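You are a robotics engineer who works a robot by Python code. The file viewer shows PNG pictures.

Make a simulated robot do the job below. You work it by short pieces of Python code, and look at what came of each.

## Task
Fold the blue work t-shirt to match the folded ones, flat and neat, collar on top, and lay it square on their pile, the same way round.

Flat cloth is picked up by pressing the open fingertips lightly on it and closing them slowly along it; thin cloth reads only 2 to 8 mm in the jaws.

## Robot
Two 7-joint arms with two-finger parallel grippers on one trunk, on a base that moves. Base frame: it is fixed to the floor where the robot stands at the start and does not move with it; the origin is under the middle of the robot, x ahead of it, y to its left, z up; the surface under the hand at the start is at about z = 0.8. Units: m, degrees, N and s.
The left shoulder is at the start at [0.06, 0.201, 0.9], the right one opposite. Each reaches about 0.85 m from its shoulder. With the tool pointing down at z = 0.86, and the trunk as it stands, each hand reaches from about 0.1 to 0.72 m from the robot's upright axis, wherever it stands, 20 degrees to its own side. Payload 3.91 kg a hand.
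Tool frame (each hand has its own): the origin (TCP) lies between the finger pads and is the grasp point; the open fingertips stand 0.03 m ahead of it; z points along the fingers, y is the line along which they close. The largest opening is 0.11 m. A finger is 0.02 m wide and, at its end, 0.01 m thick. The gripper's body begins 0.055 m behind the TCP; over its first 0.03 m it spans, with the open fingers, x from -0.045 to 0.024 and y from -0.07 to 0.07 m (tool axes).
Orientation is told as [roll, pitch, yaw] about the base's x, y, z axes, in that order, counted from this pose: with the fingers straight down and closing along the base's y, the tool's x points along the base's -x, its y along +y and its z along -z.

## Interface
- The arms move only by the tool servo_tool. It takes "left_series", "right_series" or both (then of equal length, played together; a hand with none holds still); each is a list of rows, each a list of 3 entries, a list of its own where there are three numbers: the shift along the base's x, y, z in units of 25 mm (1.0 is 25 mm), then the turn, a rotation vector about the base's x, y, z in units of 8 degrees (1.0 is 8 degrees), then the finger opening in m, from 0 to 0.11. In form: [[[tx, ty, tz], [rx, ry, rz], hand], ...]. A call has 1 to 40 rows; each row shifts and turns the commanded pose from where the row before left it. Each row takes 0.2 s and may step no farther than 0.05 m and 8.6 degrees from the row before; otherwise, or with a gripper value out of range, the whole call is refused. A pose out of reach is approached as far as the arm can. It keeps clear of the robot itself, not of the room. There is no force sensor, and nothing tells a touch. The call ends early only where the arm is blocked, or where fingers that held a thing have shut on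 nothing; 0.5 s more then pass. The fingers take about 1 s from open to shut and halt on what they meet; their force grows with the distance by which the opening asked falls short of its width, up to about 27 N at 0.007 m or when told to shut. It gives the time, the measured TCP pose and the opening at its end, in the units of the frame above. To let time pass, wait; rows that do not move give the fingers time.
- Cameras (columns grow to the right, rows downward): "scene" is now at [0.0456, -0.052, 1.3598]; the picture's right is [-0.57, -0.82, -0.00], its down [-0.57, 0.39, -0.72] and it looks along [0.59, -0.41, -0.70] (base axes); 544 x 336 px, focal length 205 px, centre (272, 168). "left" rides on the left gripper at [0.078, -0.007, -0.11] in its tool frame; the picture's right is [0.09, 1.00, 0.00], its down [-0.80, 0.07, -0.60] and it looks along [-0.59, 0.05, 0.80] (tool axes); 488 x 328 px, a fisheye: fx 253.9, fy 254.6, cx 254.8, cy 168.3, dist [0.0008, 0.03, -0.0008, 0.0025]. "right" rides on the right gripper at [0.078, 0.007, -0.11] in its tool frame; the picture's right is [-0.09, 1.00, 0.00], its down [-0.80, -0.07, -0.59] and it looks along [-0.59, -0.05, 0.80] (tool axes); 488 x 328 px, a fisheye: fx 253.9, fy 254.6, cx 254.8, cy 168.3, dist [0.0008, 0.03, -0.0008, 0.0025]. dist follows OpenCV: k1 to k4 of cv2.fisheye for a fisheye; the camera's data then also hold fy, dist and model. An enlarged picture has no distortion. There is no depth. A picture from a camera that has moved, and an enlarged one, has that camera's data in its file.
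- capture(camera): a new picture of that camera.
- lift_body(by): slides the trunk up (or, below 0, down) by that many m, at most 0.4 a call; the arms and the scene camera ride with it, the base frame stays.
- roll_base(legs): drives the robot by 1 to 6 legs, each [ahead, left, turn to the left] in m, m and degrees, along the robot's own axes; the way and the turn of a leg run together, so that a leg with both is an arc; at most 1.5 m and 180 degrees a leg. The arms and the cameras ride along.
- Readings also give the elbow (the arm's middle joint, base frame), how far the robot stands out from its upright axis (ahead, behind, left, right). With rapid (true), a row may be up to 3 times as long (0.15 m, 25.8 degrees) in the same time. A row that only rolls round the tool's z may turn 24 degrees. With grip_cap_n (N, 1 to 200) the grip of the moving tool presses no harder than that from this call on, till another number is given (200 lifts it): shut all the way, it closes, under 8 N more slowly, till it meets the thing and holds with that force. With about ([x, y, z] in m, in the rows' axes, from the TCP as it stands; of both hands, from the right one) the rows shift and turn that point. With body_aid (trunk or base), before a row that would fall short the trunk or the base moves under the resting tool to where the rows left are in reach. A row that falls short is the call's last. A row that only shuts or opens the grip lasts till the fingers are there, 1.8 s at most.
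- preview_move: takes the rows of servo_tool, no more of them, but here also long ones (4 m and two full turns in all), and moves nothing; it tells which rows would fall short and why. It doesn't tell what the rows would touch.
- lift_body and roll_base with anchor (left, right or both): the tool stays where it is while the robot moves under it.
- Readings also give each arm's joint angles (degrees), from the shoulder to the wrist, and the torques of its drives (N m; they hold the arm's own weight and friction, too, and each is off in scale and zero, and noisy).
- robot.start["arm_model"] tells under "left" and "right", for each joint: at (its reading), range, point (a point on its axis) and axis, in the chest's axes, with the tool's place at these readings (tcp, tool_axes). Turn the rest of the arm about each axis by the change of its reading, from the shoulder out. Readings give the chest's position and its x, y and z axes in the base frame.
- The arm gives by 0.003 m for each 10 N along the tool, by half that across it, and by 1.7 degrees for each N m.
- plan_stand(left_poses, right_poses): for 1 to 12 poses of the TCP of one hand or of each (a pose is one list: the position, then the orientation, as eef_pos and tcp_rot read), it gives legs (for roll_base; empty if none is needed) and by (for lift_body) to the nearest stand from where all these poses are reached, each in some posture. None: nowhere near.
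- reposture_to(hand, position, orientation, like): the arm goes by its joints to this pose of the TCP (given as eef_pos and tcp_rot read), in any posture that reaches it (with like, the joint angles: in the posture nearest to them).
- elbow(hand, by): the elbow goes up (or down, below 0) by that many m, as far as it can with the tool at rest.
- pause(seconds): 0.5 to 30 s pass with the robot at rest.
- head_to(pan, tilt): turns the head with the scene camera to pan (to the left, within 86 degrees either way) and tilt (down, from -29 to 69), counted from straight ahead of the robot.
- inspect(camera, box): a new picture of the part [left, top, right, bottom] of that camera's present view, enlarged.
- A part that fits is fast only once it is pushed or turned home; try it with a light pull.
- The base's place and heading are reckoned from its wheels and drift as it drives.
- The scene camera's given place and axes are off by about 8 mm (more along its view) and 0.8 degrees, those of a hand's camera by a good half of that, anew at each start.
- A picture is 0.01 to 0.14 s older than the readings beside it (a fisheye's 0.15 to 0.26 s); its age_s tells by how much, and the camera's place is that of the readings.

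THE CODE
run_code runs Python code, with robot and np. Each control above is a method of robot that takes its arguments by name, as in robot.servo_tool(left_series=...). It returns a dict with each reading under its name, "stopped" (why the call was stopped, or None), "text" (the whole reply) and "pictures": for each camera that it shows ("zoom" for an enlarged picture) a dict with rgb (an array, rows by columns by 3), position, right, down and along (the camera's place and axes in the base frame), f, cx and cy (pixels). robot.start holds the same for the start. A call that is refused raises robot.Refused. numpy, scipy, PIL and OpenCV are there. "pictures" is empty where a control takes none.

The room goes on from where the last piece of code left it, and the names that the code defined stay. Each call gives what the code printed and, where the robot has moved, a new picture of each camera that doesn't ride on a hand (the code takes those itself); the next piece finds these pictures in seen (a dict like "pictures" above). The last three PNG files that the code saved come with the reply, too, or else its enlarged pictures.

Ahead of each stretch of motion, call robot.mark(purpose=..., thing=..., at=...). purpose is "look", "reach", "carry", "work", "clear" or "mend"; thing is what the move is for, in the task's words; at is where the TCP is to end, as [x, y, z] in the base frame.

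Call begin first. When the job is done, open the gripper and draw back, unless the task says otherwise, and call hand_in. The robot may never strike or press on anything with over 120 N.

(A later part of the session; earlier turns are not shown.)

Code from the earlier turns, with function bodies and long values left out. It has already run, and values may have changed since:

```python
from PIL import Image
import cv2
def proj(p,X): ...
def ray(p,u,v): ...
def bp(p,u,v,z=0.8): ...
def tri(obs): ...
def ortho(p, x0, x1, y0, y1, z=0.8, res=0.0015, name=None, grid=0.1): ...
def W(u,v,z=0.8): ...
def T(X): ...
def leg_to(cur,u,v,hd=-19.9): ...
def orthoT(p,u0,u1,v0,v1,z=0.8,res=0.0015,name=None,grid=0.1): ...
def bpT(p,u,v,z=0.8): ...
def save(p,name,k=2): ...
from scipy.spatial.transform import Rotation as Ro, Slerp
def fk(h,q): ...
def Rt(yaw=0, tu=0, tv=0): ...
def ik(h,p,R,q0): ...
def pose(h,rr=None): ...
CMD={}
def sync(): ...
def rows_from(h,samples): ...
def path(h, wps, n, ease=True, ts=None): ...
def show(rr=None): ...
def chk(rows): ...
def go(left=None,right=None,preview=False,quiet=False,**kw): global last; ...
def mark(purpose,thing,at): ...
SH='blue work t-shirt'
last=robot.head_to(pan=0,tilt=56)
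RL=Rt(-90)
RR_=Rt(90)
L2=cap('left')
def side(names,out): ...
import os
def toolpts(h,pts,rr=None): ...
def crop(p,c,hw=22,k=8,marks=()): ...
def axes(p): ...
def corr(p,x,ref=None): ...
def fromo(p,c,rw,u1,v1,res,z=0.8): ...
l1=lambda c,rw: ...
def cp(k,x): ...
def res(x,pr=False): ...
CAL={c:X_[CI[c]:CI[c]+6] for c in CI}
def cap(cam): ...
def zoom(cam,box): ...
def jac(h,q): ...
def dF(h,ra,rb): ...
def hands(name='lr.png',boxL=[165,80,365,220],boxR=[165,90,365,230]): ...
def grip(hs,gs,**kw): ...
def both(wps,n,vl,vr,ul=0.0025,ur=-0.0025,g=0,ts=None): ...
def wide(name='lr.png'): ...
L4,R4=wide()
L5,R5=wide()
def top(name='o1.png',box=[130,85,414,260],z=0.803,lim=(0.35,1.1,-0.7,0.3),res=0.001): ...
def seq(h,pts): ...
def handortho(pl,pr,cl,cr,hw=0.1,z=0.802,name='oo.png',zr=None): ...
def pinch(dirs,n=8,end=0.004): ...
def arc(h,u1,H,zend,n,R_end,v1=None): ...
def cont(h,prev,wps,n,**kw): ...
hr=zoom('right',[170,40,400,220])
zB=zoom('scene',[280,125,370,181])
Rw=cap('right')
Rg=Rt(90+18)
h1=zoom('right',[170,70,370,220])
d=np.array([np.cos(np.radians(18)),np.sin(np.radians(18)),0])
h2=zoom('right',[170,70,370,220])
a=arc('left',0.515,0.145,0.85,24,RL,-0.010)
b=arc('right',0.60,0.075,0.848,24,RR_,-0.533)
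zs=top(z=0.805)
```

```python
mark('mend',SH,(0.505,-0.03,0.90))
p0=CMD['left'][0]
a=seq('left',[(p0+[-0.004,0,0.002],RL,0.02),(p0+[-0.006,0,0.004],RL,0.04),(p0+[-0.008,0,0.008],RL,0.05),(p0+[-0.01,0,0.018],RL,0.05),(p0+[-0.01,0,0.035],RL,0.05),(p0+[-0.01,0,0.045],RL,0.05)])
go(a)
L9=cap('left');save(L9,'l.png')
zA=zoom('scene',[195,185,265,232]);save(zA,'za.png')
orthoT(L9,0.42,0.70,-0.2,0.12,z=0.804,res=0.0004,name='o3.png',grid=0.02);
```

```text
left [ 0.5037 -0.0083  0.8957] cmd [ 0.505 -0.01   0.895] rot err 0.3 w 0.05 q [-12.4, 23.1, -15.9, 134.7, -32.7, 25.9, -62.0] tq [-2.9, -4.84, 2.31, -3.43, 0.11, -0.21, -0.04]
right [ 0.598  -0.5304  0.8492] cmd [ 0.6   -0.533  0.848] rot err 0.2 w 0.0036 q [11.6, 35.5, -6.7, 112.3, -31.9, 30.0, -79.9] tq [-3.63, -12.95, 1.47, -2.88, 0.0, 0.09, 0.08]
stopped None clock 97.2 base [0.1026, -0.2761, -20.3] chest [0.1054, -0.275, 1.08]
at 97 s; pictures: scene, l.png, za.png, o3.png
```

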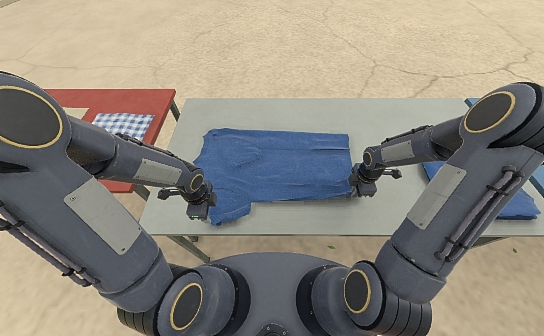

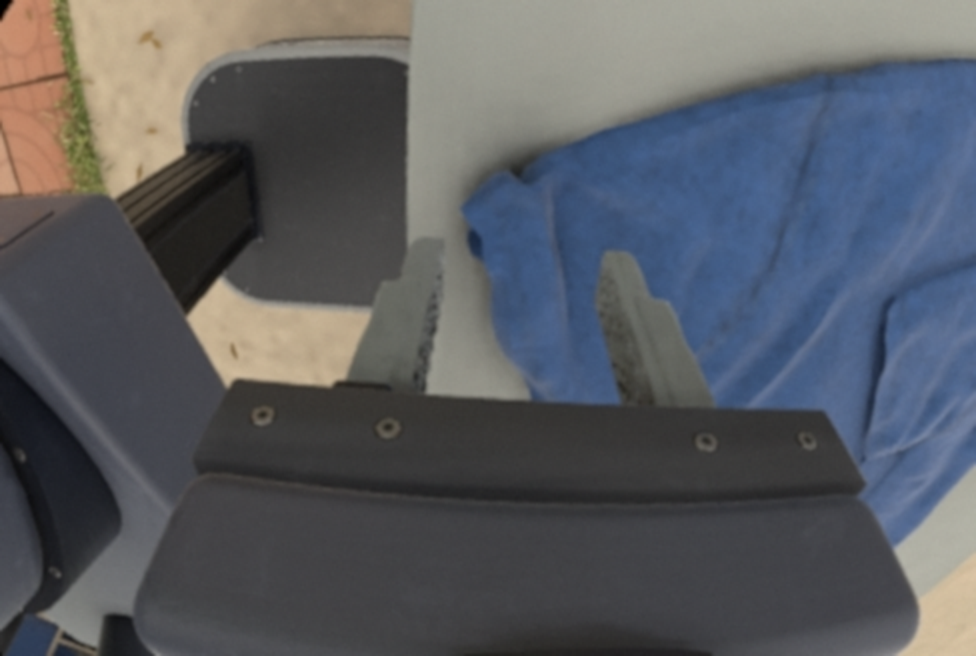

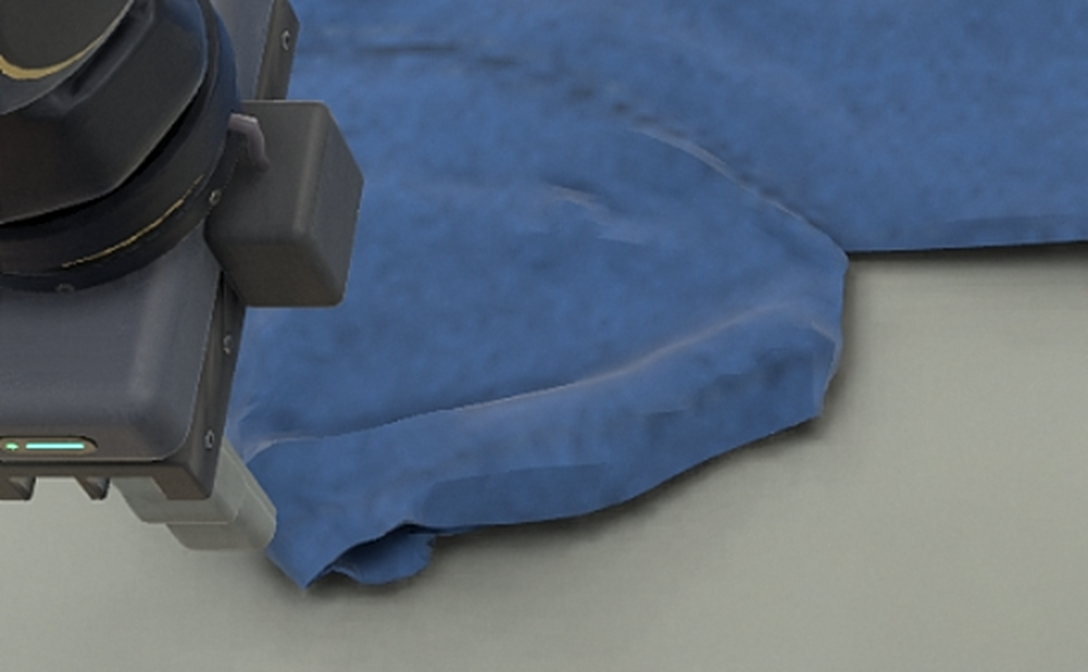

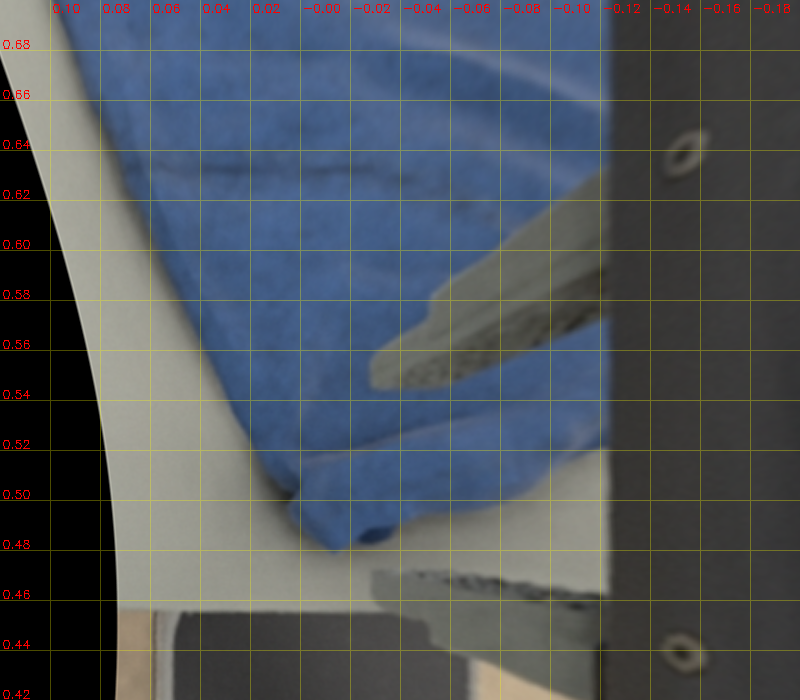

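```python
mark('mend',SH,(0.507,-0.046,0.829))
Rg=Rt(-90+22)
a=path('left',[((0.507,-0.046,0.865),Rg,0.048),((0.507,-0.046,0.8295),Rg,0.048)],7)
go(a,preview=True);go(a)
h1=zoom('left',[165,70,365,220])
pinch({'left':(0,0,0)},n=9)
h2=zoom('left',[165,70,365,220])
Image.fromarray(np.hstack([cv2.resize(x['rgb'],None,fx=1.5,fy=1.5,interpolation=cv2.INTER_CUBIC) for x in(h1,h2)])).save('lr.png')
zs=top(z=0.805)
zA=zoom('scene',[195,185,265,232]);save(zA,'za.png')
```

```text
{'left_series': (np.float64(0.0209), np.float64(5.63))}
every row is in reach
left [ 0.5057 -0.0447  0.832 ] cmd [ 0.507  -0.046   0.8295] rot err 0.3 w 0.0472 q [-22.6, 42.2, -24.0, 133.8, -28.9, 8.8, -35.0] tq [-3.19, -5.82, 1.3, -1.77, 0.08, -0.32, -0.05]
right [ 0.5975 -0.5307  0.8491] cmd [ 0.6   -0.533  0.848] rot err 0.2 w 0.0036 q [11.6, 35.6, -6.7, 112.3, -32.0, 29.9, -79.8] tq [-3.36, -12.55, 1.58, -3.22, 0.02, 0.16, 0.04]
stopped None clock 99.1 base [0.1026, -0.2761, -20.2] chest [0.1048, -0.2752, 1.0802]
left [ 0.5071 -0.045   0.8321] cmd [ 0.507  -0.046   0.8295] rot err 0.4 w 0.0061 q [-22.4, 42.1, -23.8, 133.6, -28.7, 9.1, -34.8] tq [-3.56, -4.81, 1.48, 0.57, 0.18, 0.03, -0.05]
right [ 0.598  -0.5308  0.8492] cmd [ 0.6   -0.533  0.848] rot err 0.2 w 0.0036 q [11.6, 35.5, -6.7, 112.3, -31.9, 30.0, -79.8] tq [-3.84, -12.8, 1.45, -2.83, 0.01, 0.07, 0.07]
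stopped None clock 107.6 base [0.1026, -0.2761, -20.3] chest [0.1053, -0.2753, 1.08]
at 108 s; pictures: scene, lr.png, o1.png, za.png
```

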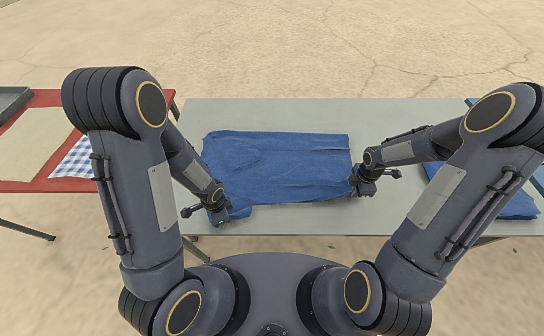

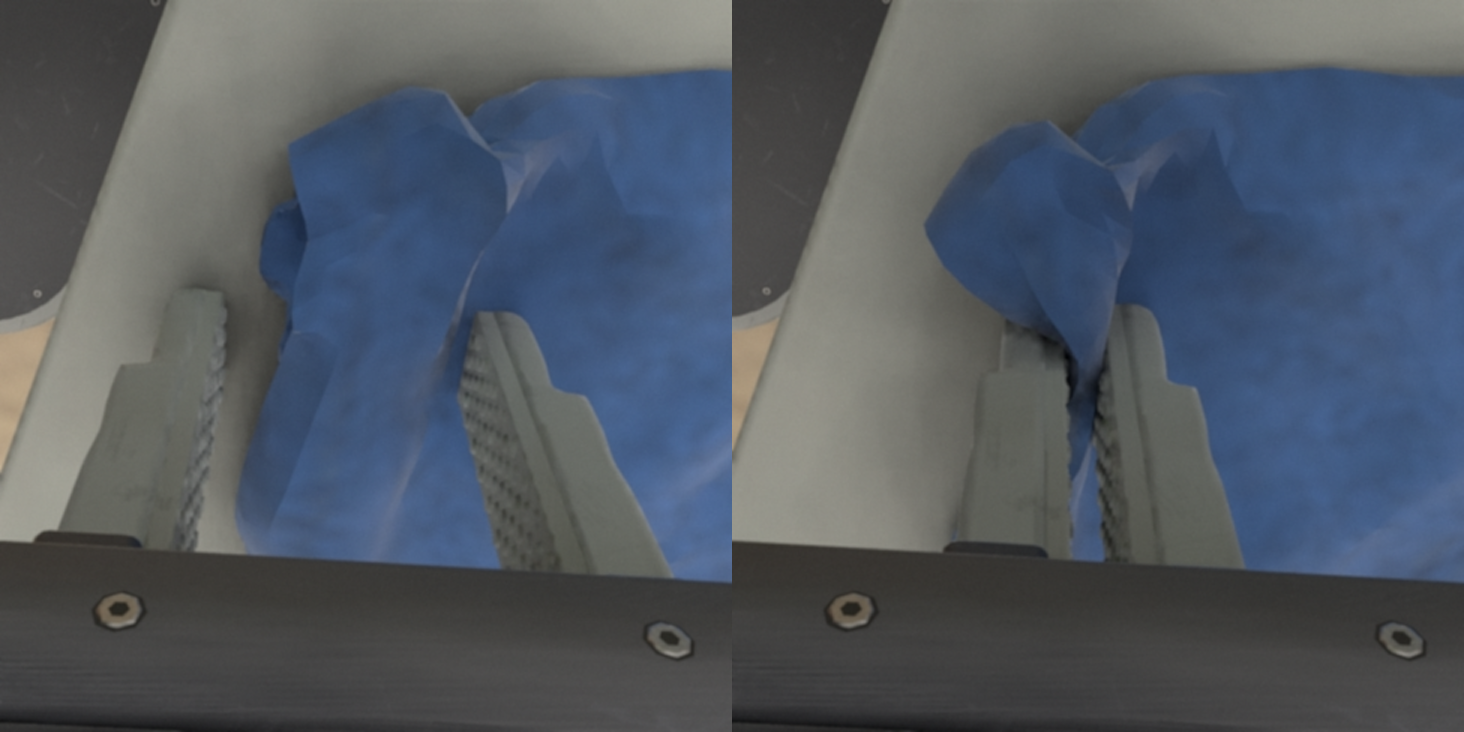

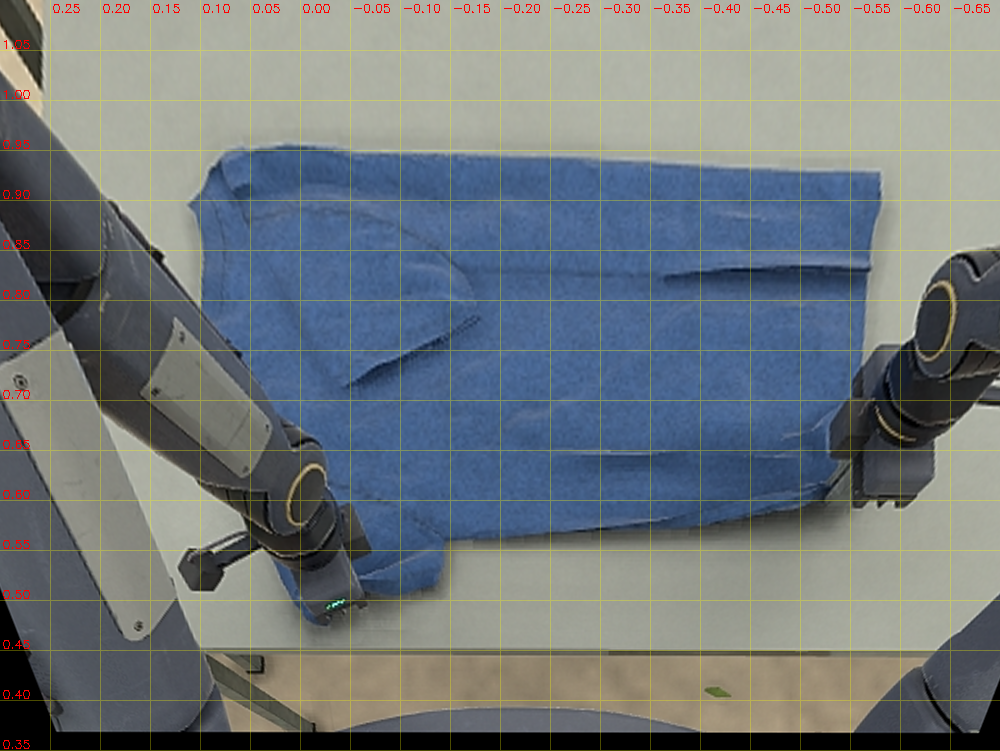

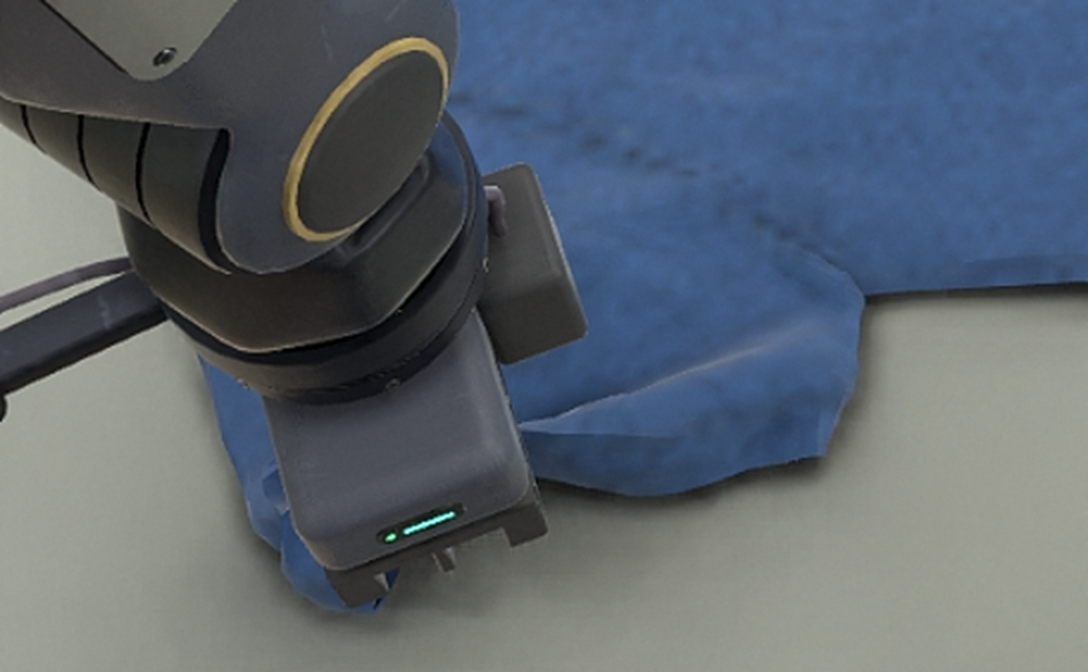

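```python
show()
mark('mend',SH,(0.812,-0.055,0.856))
a=arc('left',0.812,0.125,0.856,24,Rt(-90-24),-0.055); b=arc('right',0.686,0.042,0.852,24,Rt(90-3,-10),-0.536)
go(a,b,preview=True);go(a,b)
wide()
zs=top(z=0.805);save(zs,'zs.png')
```

```text
left [ 0.5071 -0.045   0.8321] cmd [ 0.507  -0.046   0.8295] rot err 0.4 w 0.0061 q [-22.4, 42.1, -23.8, 133.6, -28.7, 9.1, -34.8] tq [-3.56, -4.81, 1.48, 0.57, 0.18, 0.03, -0.05]
right [ 0.598  -0.5308  0.8492] cmd [ 0.6   -0.533  0.848] rot err 0.2 w 0.0036 q [11.6, 35.5, -6.7, 112.3, -31.9, 30.0, -79.8] tq [-3.84, -12.8, 1.45, -2.83, 0.01, 0.07, 0.07]
stopped None clock 107.6 base [0.1026, -0.2761, -20.3] chest [0.1053, -0.2753, 1.08]
{'left_series': (np.float64(0.0205), np.float64(2.09)), 'right_series': (np.float64(0.0063), np.float64(0.47))}
every row is in reach
left [ 0.8103 -0.0536  0.8563] cmd [ 0.812 -0.055  0.856] rot err 0.2 w 0.004 q [-2.4, 63.0, -0.5, 62.2, -23.3, 57.8, -98.2] tq [-8.72, -12.59, 3.38, -7.08, 0.1, -0.12, -0.05]
right [ 0.6837 -0.5344  0.8533] cmd [ 0.686 -0.536  0.852] rot err 0.4 w 0.0036 q [11.3, 47.9, -2.7, 85.1, -24.4, 54.9, -82.9] tq [-4.94, -16.36, 1.82, -4.0, 0.01, 0.24, 0.02]
stopped None clock 112.9 base [0.1026, -0.2761, -20.3] chest [0.1064, -0.2755, 1.0802]
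at 113 s; pictures: scene, lr.png, o1.png, zs.png
```

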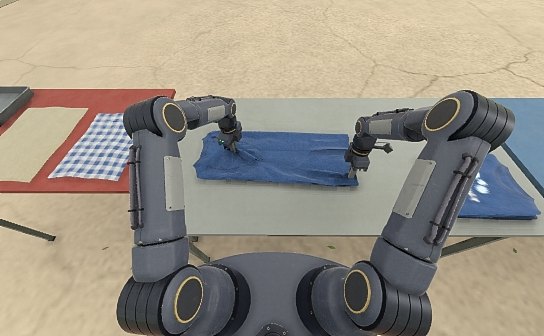

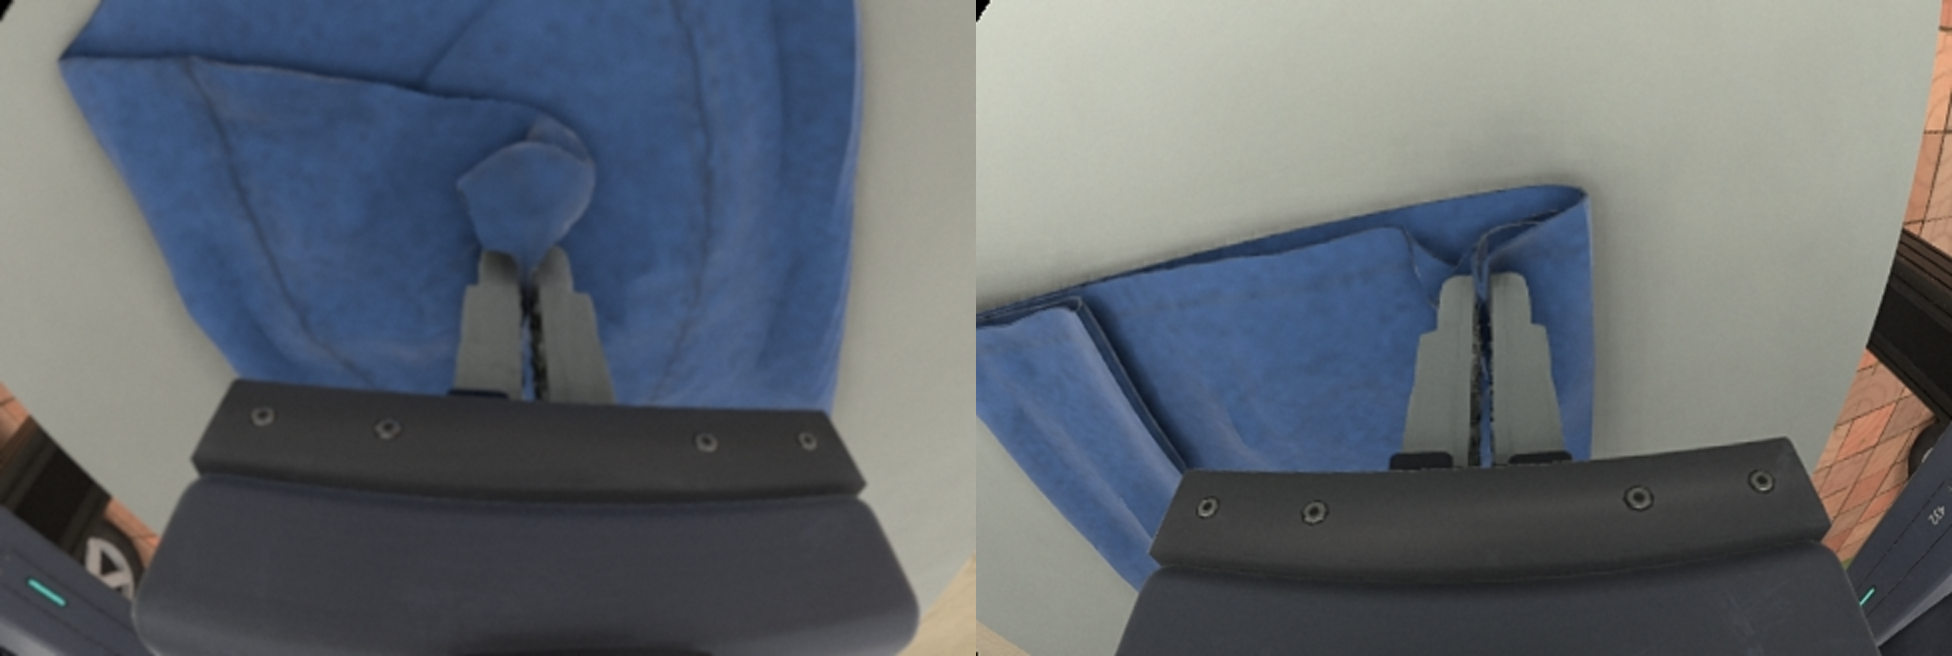

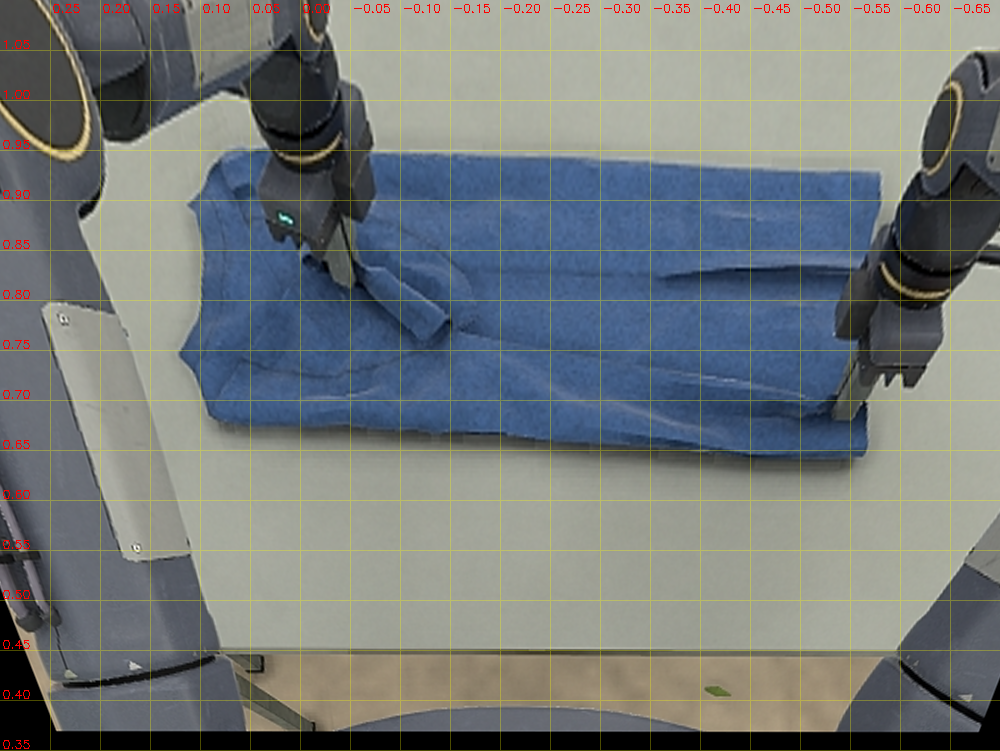

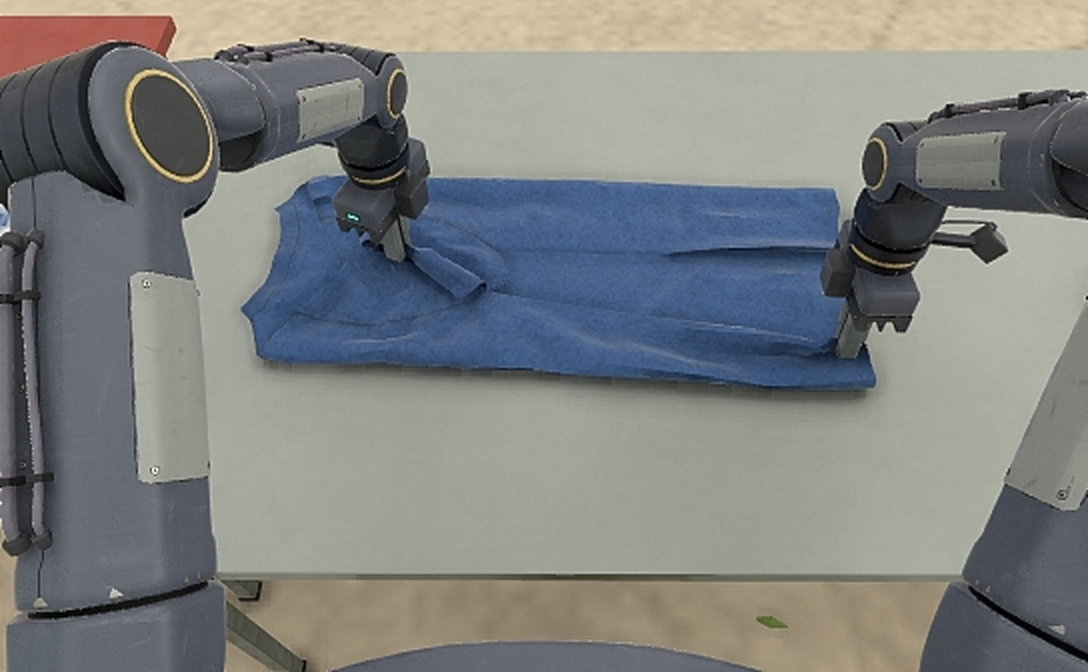

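```python
z_=zoom('scene',[200,128,270,172]);save(z_,'za.png')
z_=zoom('scene',[295,145,370,192]);save(z_,'zb.png')
hands(boxL=[150,30,380,230],boxR=[150,60,380,240]);
```

```text
at 113 s; pictures: za.png, zb.png, lr.png
```

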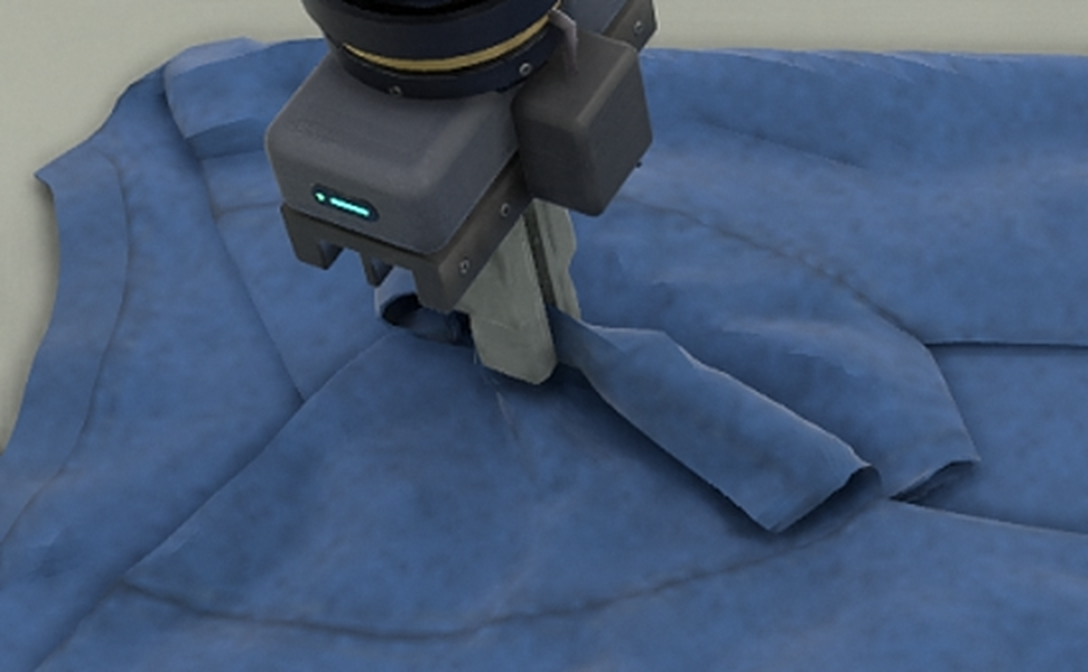

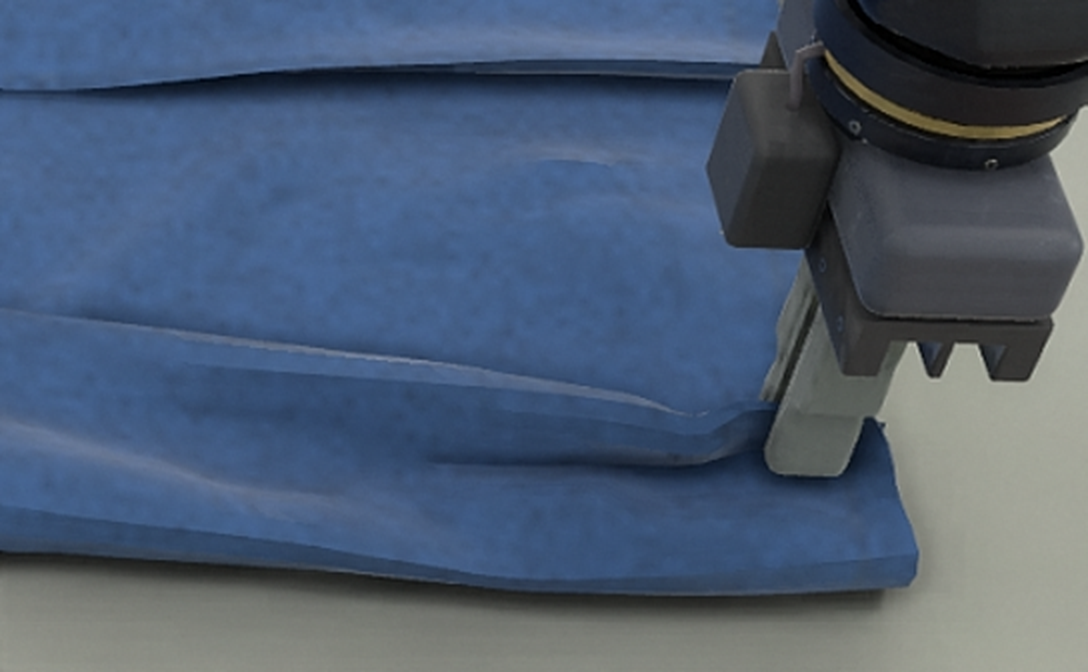

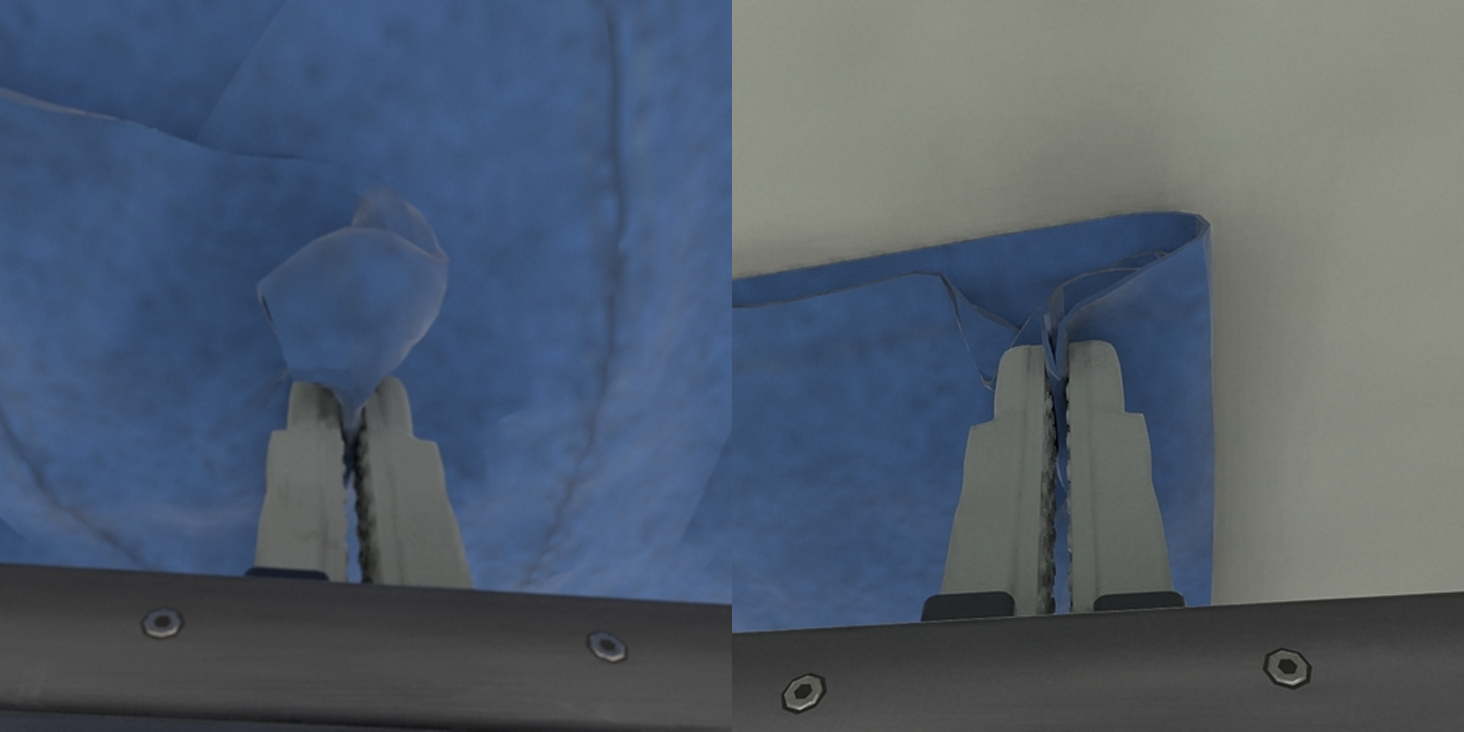

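```python
mark('mend',SH,(0.822,-0.06,0.858))
Ra=Ro.from_euler('z',-24,degrees=True).as_matrix()@Rt(-90,-16); Rb=Ro.from_euler('z',-3,degrees=True).as_matrix()@Rt(90,-22)
a=path('left',[((0.822,-0.059,0.857),Ra,0)],5); b=path('right',[((0.716,-0.538,0.851),Rb,0)],5)
da=np.array([np.cos(np.radians(-24)),np.sin(np.radians(-24)),0]); db=np.array([1.,-0.05,0])
for g,k,dz in((0.018,0.2,0.003),(0.036,0.25,0.007),(0.054,0.25,0.013),(0.06,0.25,0.022),(0.06,0.25,0.04),(0.06,0.2,0.06)):
    a.append((a[4][0]+da*g*k*0.3+[0,0,dz],Ra,g)); b.append((b[4][0]+db*g*k*1.6+[0,0,dz],Rb,g))
go(a,b,preview=True)
```

```text
{'left_series': (np.float64(0.02), np.float64(5.33)), 'right_series': (np.float64(0.0206), np.float64(4.01))}
every row is in reach
at 113 s; pictures: scene
```

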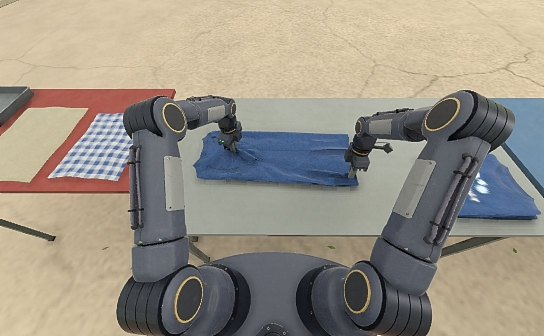

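```python
go(a,b)
zs=top(z=0.805)
z_=zoom('scene',[185,120,285,185]);save(z_,'za.png')
wide();
```

```text
left [ 0.823  -0.0591  0.9176] cmd [ 0.8253 -0.0605  0.917 ] rot err 0.3 w 0.0605 q [-6.4, 73.1, -1.6, 32.4, -22.4, 93.1, -102.6] tq [-9.1, -14.21, 2.05, -7.21, 0.05, -0.03, -0.06]
right [ 0.7332 -0.5368  0.9126] cmd [ 0.7352 -0.539   0.911 ] rot err 0.2 w 0.0601 q [9.6, 56.2, -0.9, 57.7, -20.4, 85.9, -88.6] tq [-5.85, -18.21, 1.54, -5.12, -0.01, 0.42, 0.01]
stopped None clock 116.2 base [0.1026, -0.2761, -20.3] chest [0.1067, -0.2757, 1.0802]
at 116 s; pictures: scene, o1.png, za.png, lr.png
```

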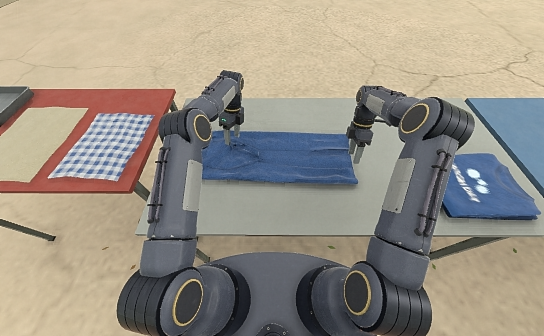

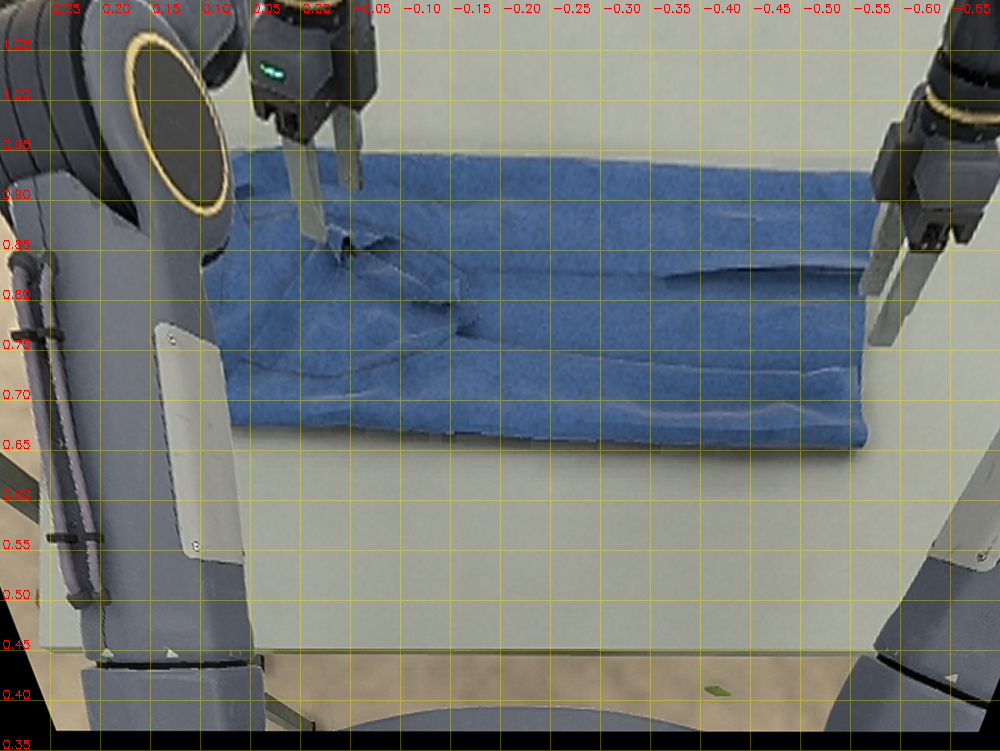

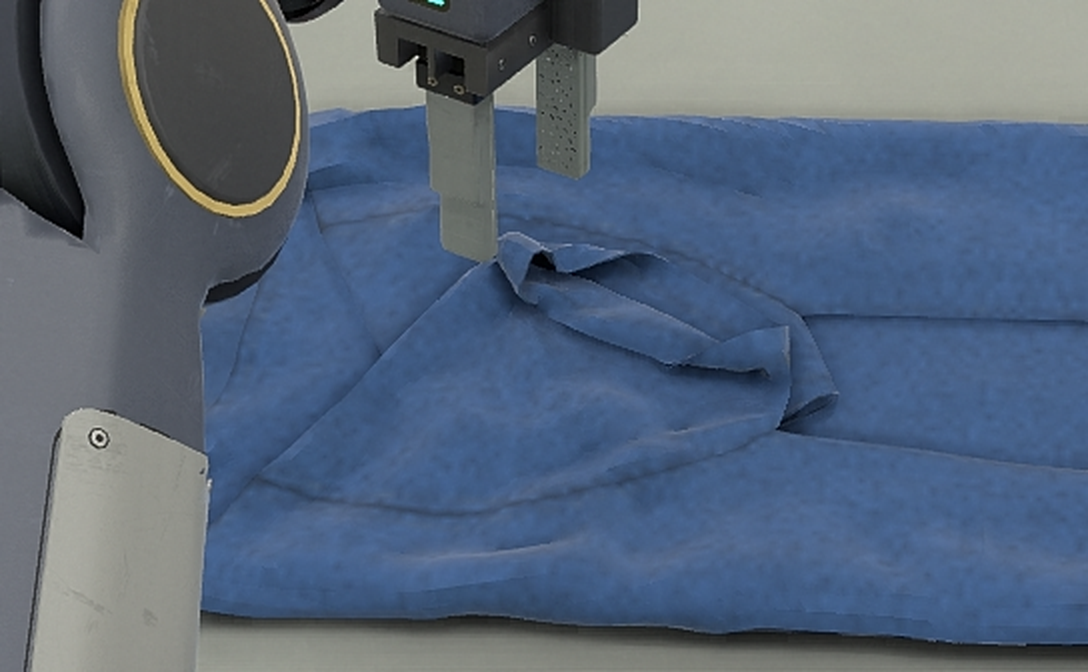

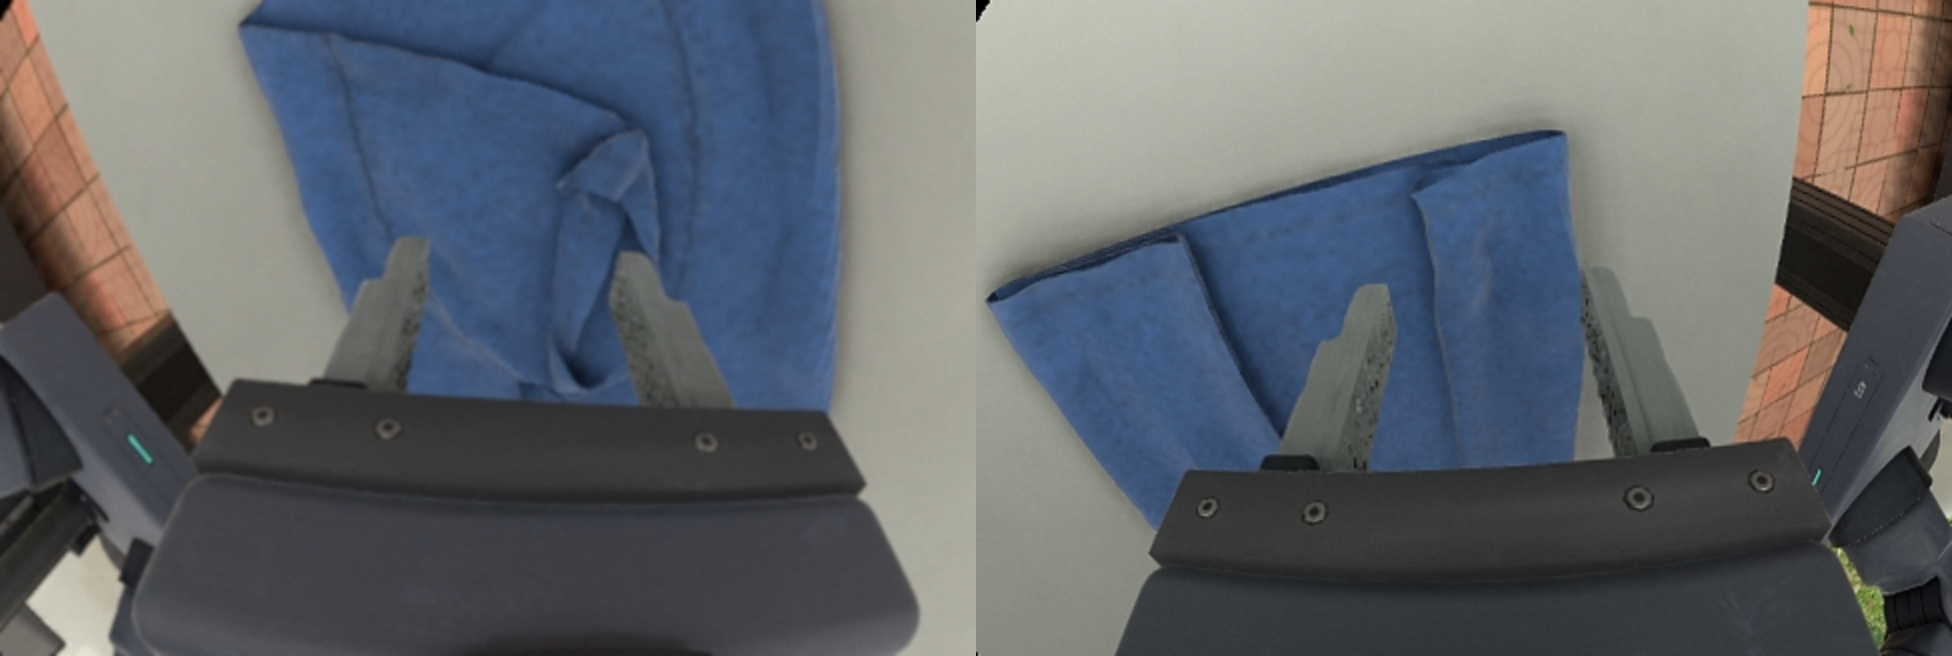

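```python
S=cap('scene')
zl=zoom('scene',[150,225,240,280]);save(zl,'za.png')
print('feet',bpT(S,208,260,0),bpT(S,421,261,0))
# base outline from the hand cameras (hanging poses)
for z in(0.15,0.25,0.35):
    print(z,[list(bpT(L5,u/2,v/2,z)[:2]) for u,v in[(330,75),(420,100),(433,170),(420,255),(226,135)]],[list(bpT(R5,(u-976)/2,v/2,z)[:2]) for u,v in[(1670,73),(1578,88),(1562,170),(1580,262),(1771,140)]])
X,e=tri([(L5,265/2,94/2),(L4,203/2,99/2)]);print(T(X),e)
orthoT(L5,-0.25,0.6,-0.7,0.3,z=0.25,res=0.0016,name='o2.png',grid=0.1);orthoT(R5,-0.25,0.6,-0.7,0.3,z=0.25,res=0.0016,name='o3.png',grid=0.1)
side(['o2.png','o3.png'],'oo.png');os.remove('o2.png');os.remove('o3.png')
# chest lower front edge: left-hand picture L7/L9 and right-hand picture
Lc=cap('left');Rc=cap('right')
print('light',[np.round(T(x),3) for x in [tri([(Lc,141/2,449/2),(L9,185/2,360/2)])[0],tri([(Lc,141/2,449/2),(corr(L2,CAL['left']),92/2,530/2),(Rc,(1817-976)/2,478/2)])[0]]])
zc=zoom('left',[0,130,130,328]);save(zc,'zc.png')
```

```text
feet [0.5128 0.2237 0.    ] [ 0.5048 -1.24    0.    ]
0.15 [[np.float64(0.1975), np.float64(0.0238)], [np.float64(0.4011), np.float64(-0.0397)], [np.float64(0.4352), np.float64(-0.2116)], [np.float64(0.4041), np.float64(-0.4434)], [np.float64(-0.0624), np.float64(-0.0986)]] [[np.float64(0.1726), np.float64(-0.4723)], [np.float64(0.3793), np.float64(-0.4332)], [np.float64(0.4213), np.float64(-0.2345)], [np.float64(0.3781), np.float64(0.017)], [np.float64(-0.0829), np.float64(-0.3316)]]
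0.25 [[np.float64(0.2132), np.float64(0.0369)], [np.float64(0.3996), np.float64(-0.0212)], [np.float64(0.4308), np.float64(-0.1786)], [np.float64(0.4023), np.float64(-0.3908)], [np.float64(-0.0247), np.float64(-0.0752)]] [[np.float64(0.1907), np.float64(-0.4854)], [np.float64(0.3797), np.float64(-0.4496)], [np.float64(0.4182), np.float64(-0.2679)], [np.float64(0.3786), np.float64(-0.0378)], [np.float64(-0.043), np.float64(-0.3567)]]
0.35 [[np.float64(0.2289), np.float64(0.05)], [np.float64(0.398), np.float64(-0.0027)], [np.float64(0.4263), np.float64(-0.1455)], [np.float64(0.4005), np.float64(-0.3381)], [np.float64(0.013), np.float64(-0.0517)]] [[np.float64(0.2088), np.float64(-0.4985)], [np.float64(0.3802), np.float64(-0.4661)], [np.float64(0.415), np.float64(-0.3013)], [np.float64(0.3792), np.float64(-0.0927)], [np.float64(-0.0032), np.float64(-0.3818)]]
[-0.43441157 -0.27758417 -1.53604181] [array([ 0.5, -0.1]), array([-0.5,  0.1])]
light [array([ 0.309, -0.153,  0.823]), array([ 0.371, -0.164,  0.871])]
at 116 s; pictures: za.png, oo.png, zc.png
```

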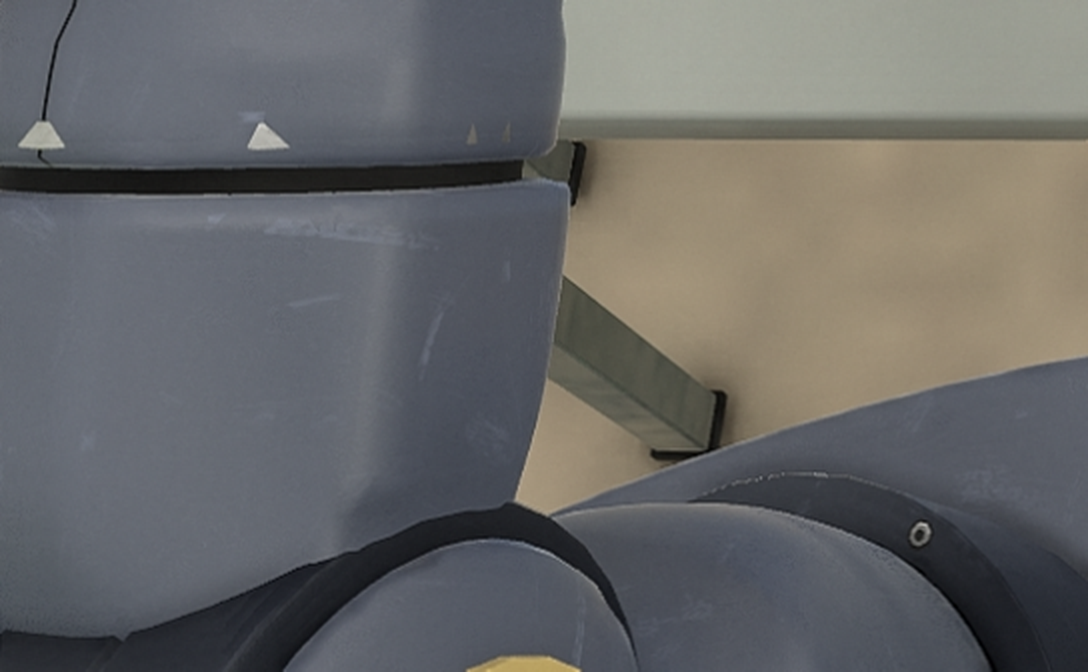

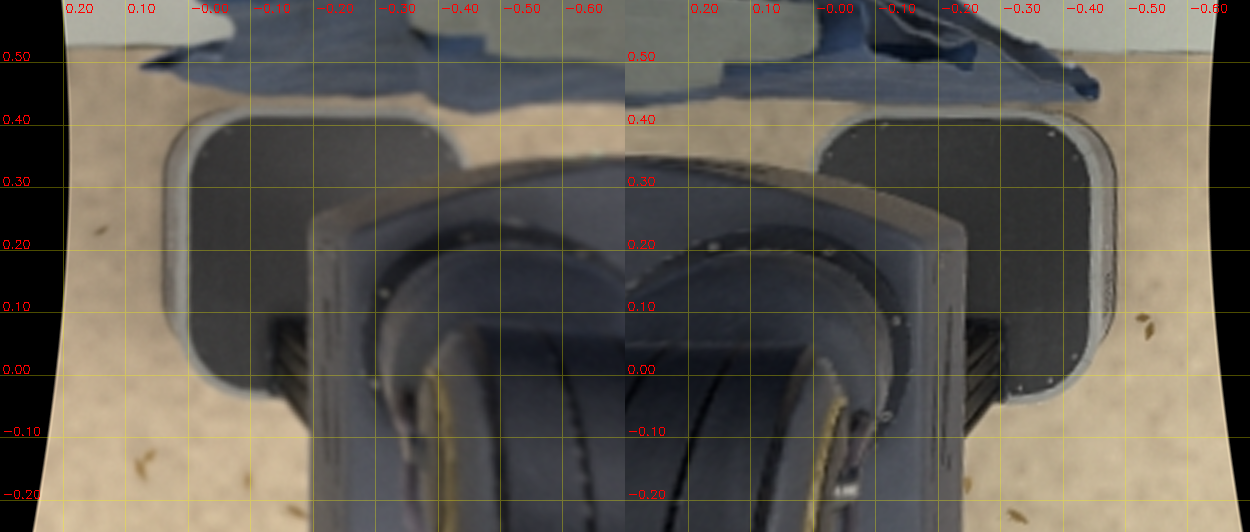

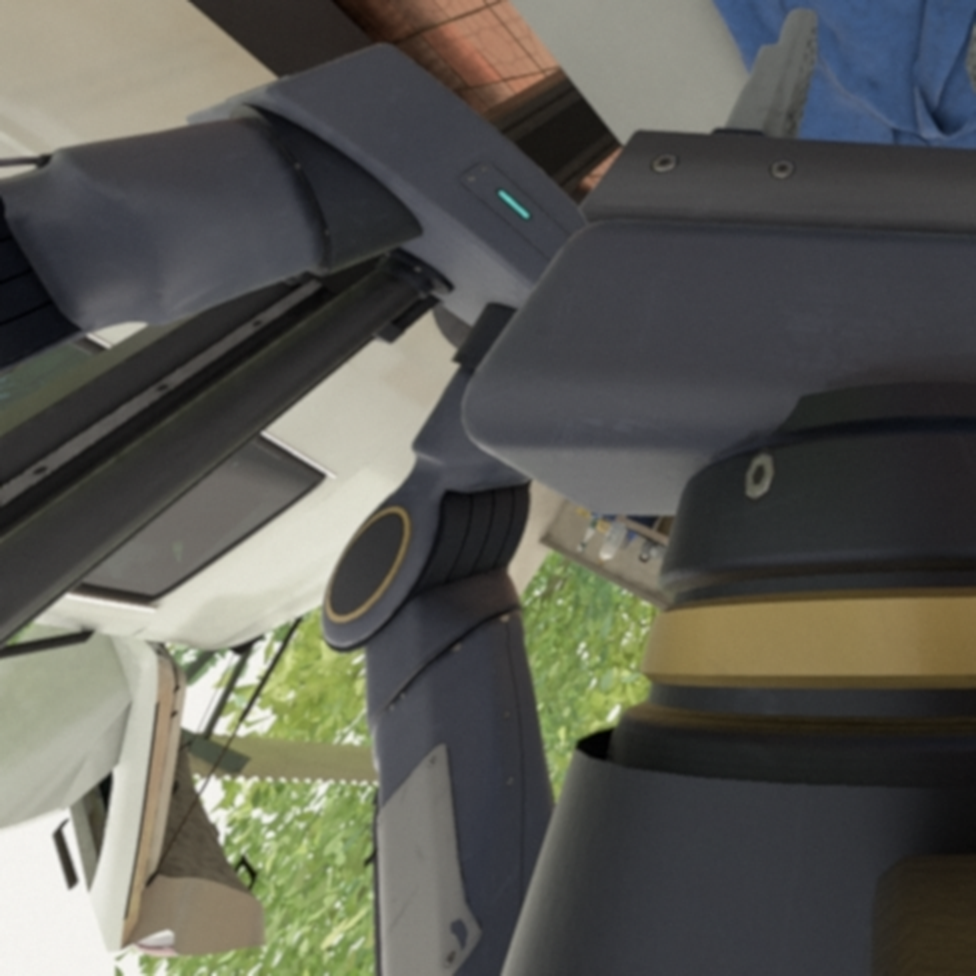

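```python
def Rz(a): return Ro.from_euler('z',a,degrees=True).as_matrix()
def Rl(h,tv,tu=0,rz=0): return Rz(rz)@Rt(-90 if h=='left' else 90,tu,tv)
def segd(a,b,c,d):
    s=np.linspace(0,1,25); P1=a+(b-a)*s[:,None];P2=c+(d-c)*s[:,None]
    return np.linalg.norm(P1[:,None]-P2[None],axis=2).min()
def stand(base,cz,poses,q0=None):
    out={};ch={}
    for h,(p,R) in poses.items():
        B=Rz(base[2]); pl=B.T@(np.array(p)-[base[0],base[1],cz]); q,e=ik(h,pl,B.T@R,np.array(q0[h] if q0 else last[h+'_joint angles'],float))
        tp,_,pts=fk(h,q); ch[h]=[pts[1],pts[3],pts[5],tp]; out[h]=q
        print('  ',h,np.round(q),'err %.1f'%e)
    print('   clearance',round(min(segd(ch['left'][i],ch['left'][i+1],ch['right'][j],ch['right'][j+1]) for i in range(3) for j in range(3)),3))
    return out
for base in[(0.30,-0.62,0),(0.28,-0.55,0),(0.28,-0.5,-15)]:
    print('A',base);qA=stand(base,1.12,{'left':((0.907,-0.57,0.835),Rl('left',30,-5)),'right':((0.67,-0.558,0.835),Rl('right',30,5))})
for base in[(0.30,-0.08,0),(0.33,-0.08,0),(0.28,-0.08,0)]:
    print('B',base);qB=stand(base,1.12,{'left':((0.925,0.07,0.84),Rl('left',-35,-8)),'right':((0.70,0.08,0.84),Rl('right',-35,8))},qA)
for base in[(0.20,-1.22,0),(0.2,-1.1,-15),(0.17,-1.1,-25)]:
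    print('C',base);stand(base,1.12,{'left':((0.75,-1.18,0.87),Rl('left',52,0)),'right':((0.545,-1.18,0.87),Rl('right',52,0))},qA)
```

```text
A (0.3, -0.62, 0)
   left [-23.  94. -14.  29. -30.  85. -57.] err 0.0
   right [-13.  63.   9. 115.  -1.  -5. -72.] err 0.0
   clearance 0.142
A (0.28, -0.55, 0)
   left [-25. 107. -13.   3. -29.  95. -59.] err 20.1
   right [  1.  59.  11. 116.  -8.  -1. -77.] err 0.0
   clearance 0.129
A (0.28, -0.5, -15)
   left [-14. 104. -11.   3. -31. 100. -55.] err 0.2
   right [ -3.  64.  15. 107. -14.  11. -79.] err 0.0
   clearance 0.146
B (0.3, -0.08, 0)
   left [ 17.  80.  23.  41. -10.  71. -98.] err 0.0
   right [-58.  93. -11.  53. -25.  78. -24.] err 0.0
   clearance 0.105
B (0.33, -0.08, 0)
   left [ 21.  75.  25.  54. -12.  65. -96.] err 0.0
   right [-61.  91. -11.  59. -24.  76. -21.] err 0.0
   clearance 0.116
B (0.28, -0.08, 0)
   left [ 14.  85.  21.  30.  -8.  77. -99.] err 0.0
   right [-56.  94. -11.  49. -26.  80. -27.] err 0.0
   clearance 0.088
C (0.2, -1.22, 0)
   left [-34.  92. -16.  45. -41.  90. -43.] err 0.0
   right [ 25.  69.  34. 121. -17.   0. -83.] err 0.0
   clearance 0.15
C (0.2, -1.1, -15)
   left [-28.  95. -17.  34. -36. 100. -40.] err 0.0
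   right [ 28.  68.  36. 112. -12.  23. -98.] err 0.0
   clearance 0.158
C (0.17, -1.1, -25)
   left [-19.  88. -20.  41. -35.  96. -39.] err 0.0
   right [ 14.  75.  35.  98. -10.  32. -99.] err 0.0
   clearance 0.16
at 116 s; pictures: none, as the robot has not moved
```

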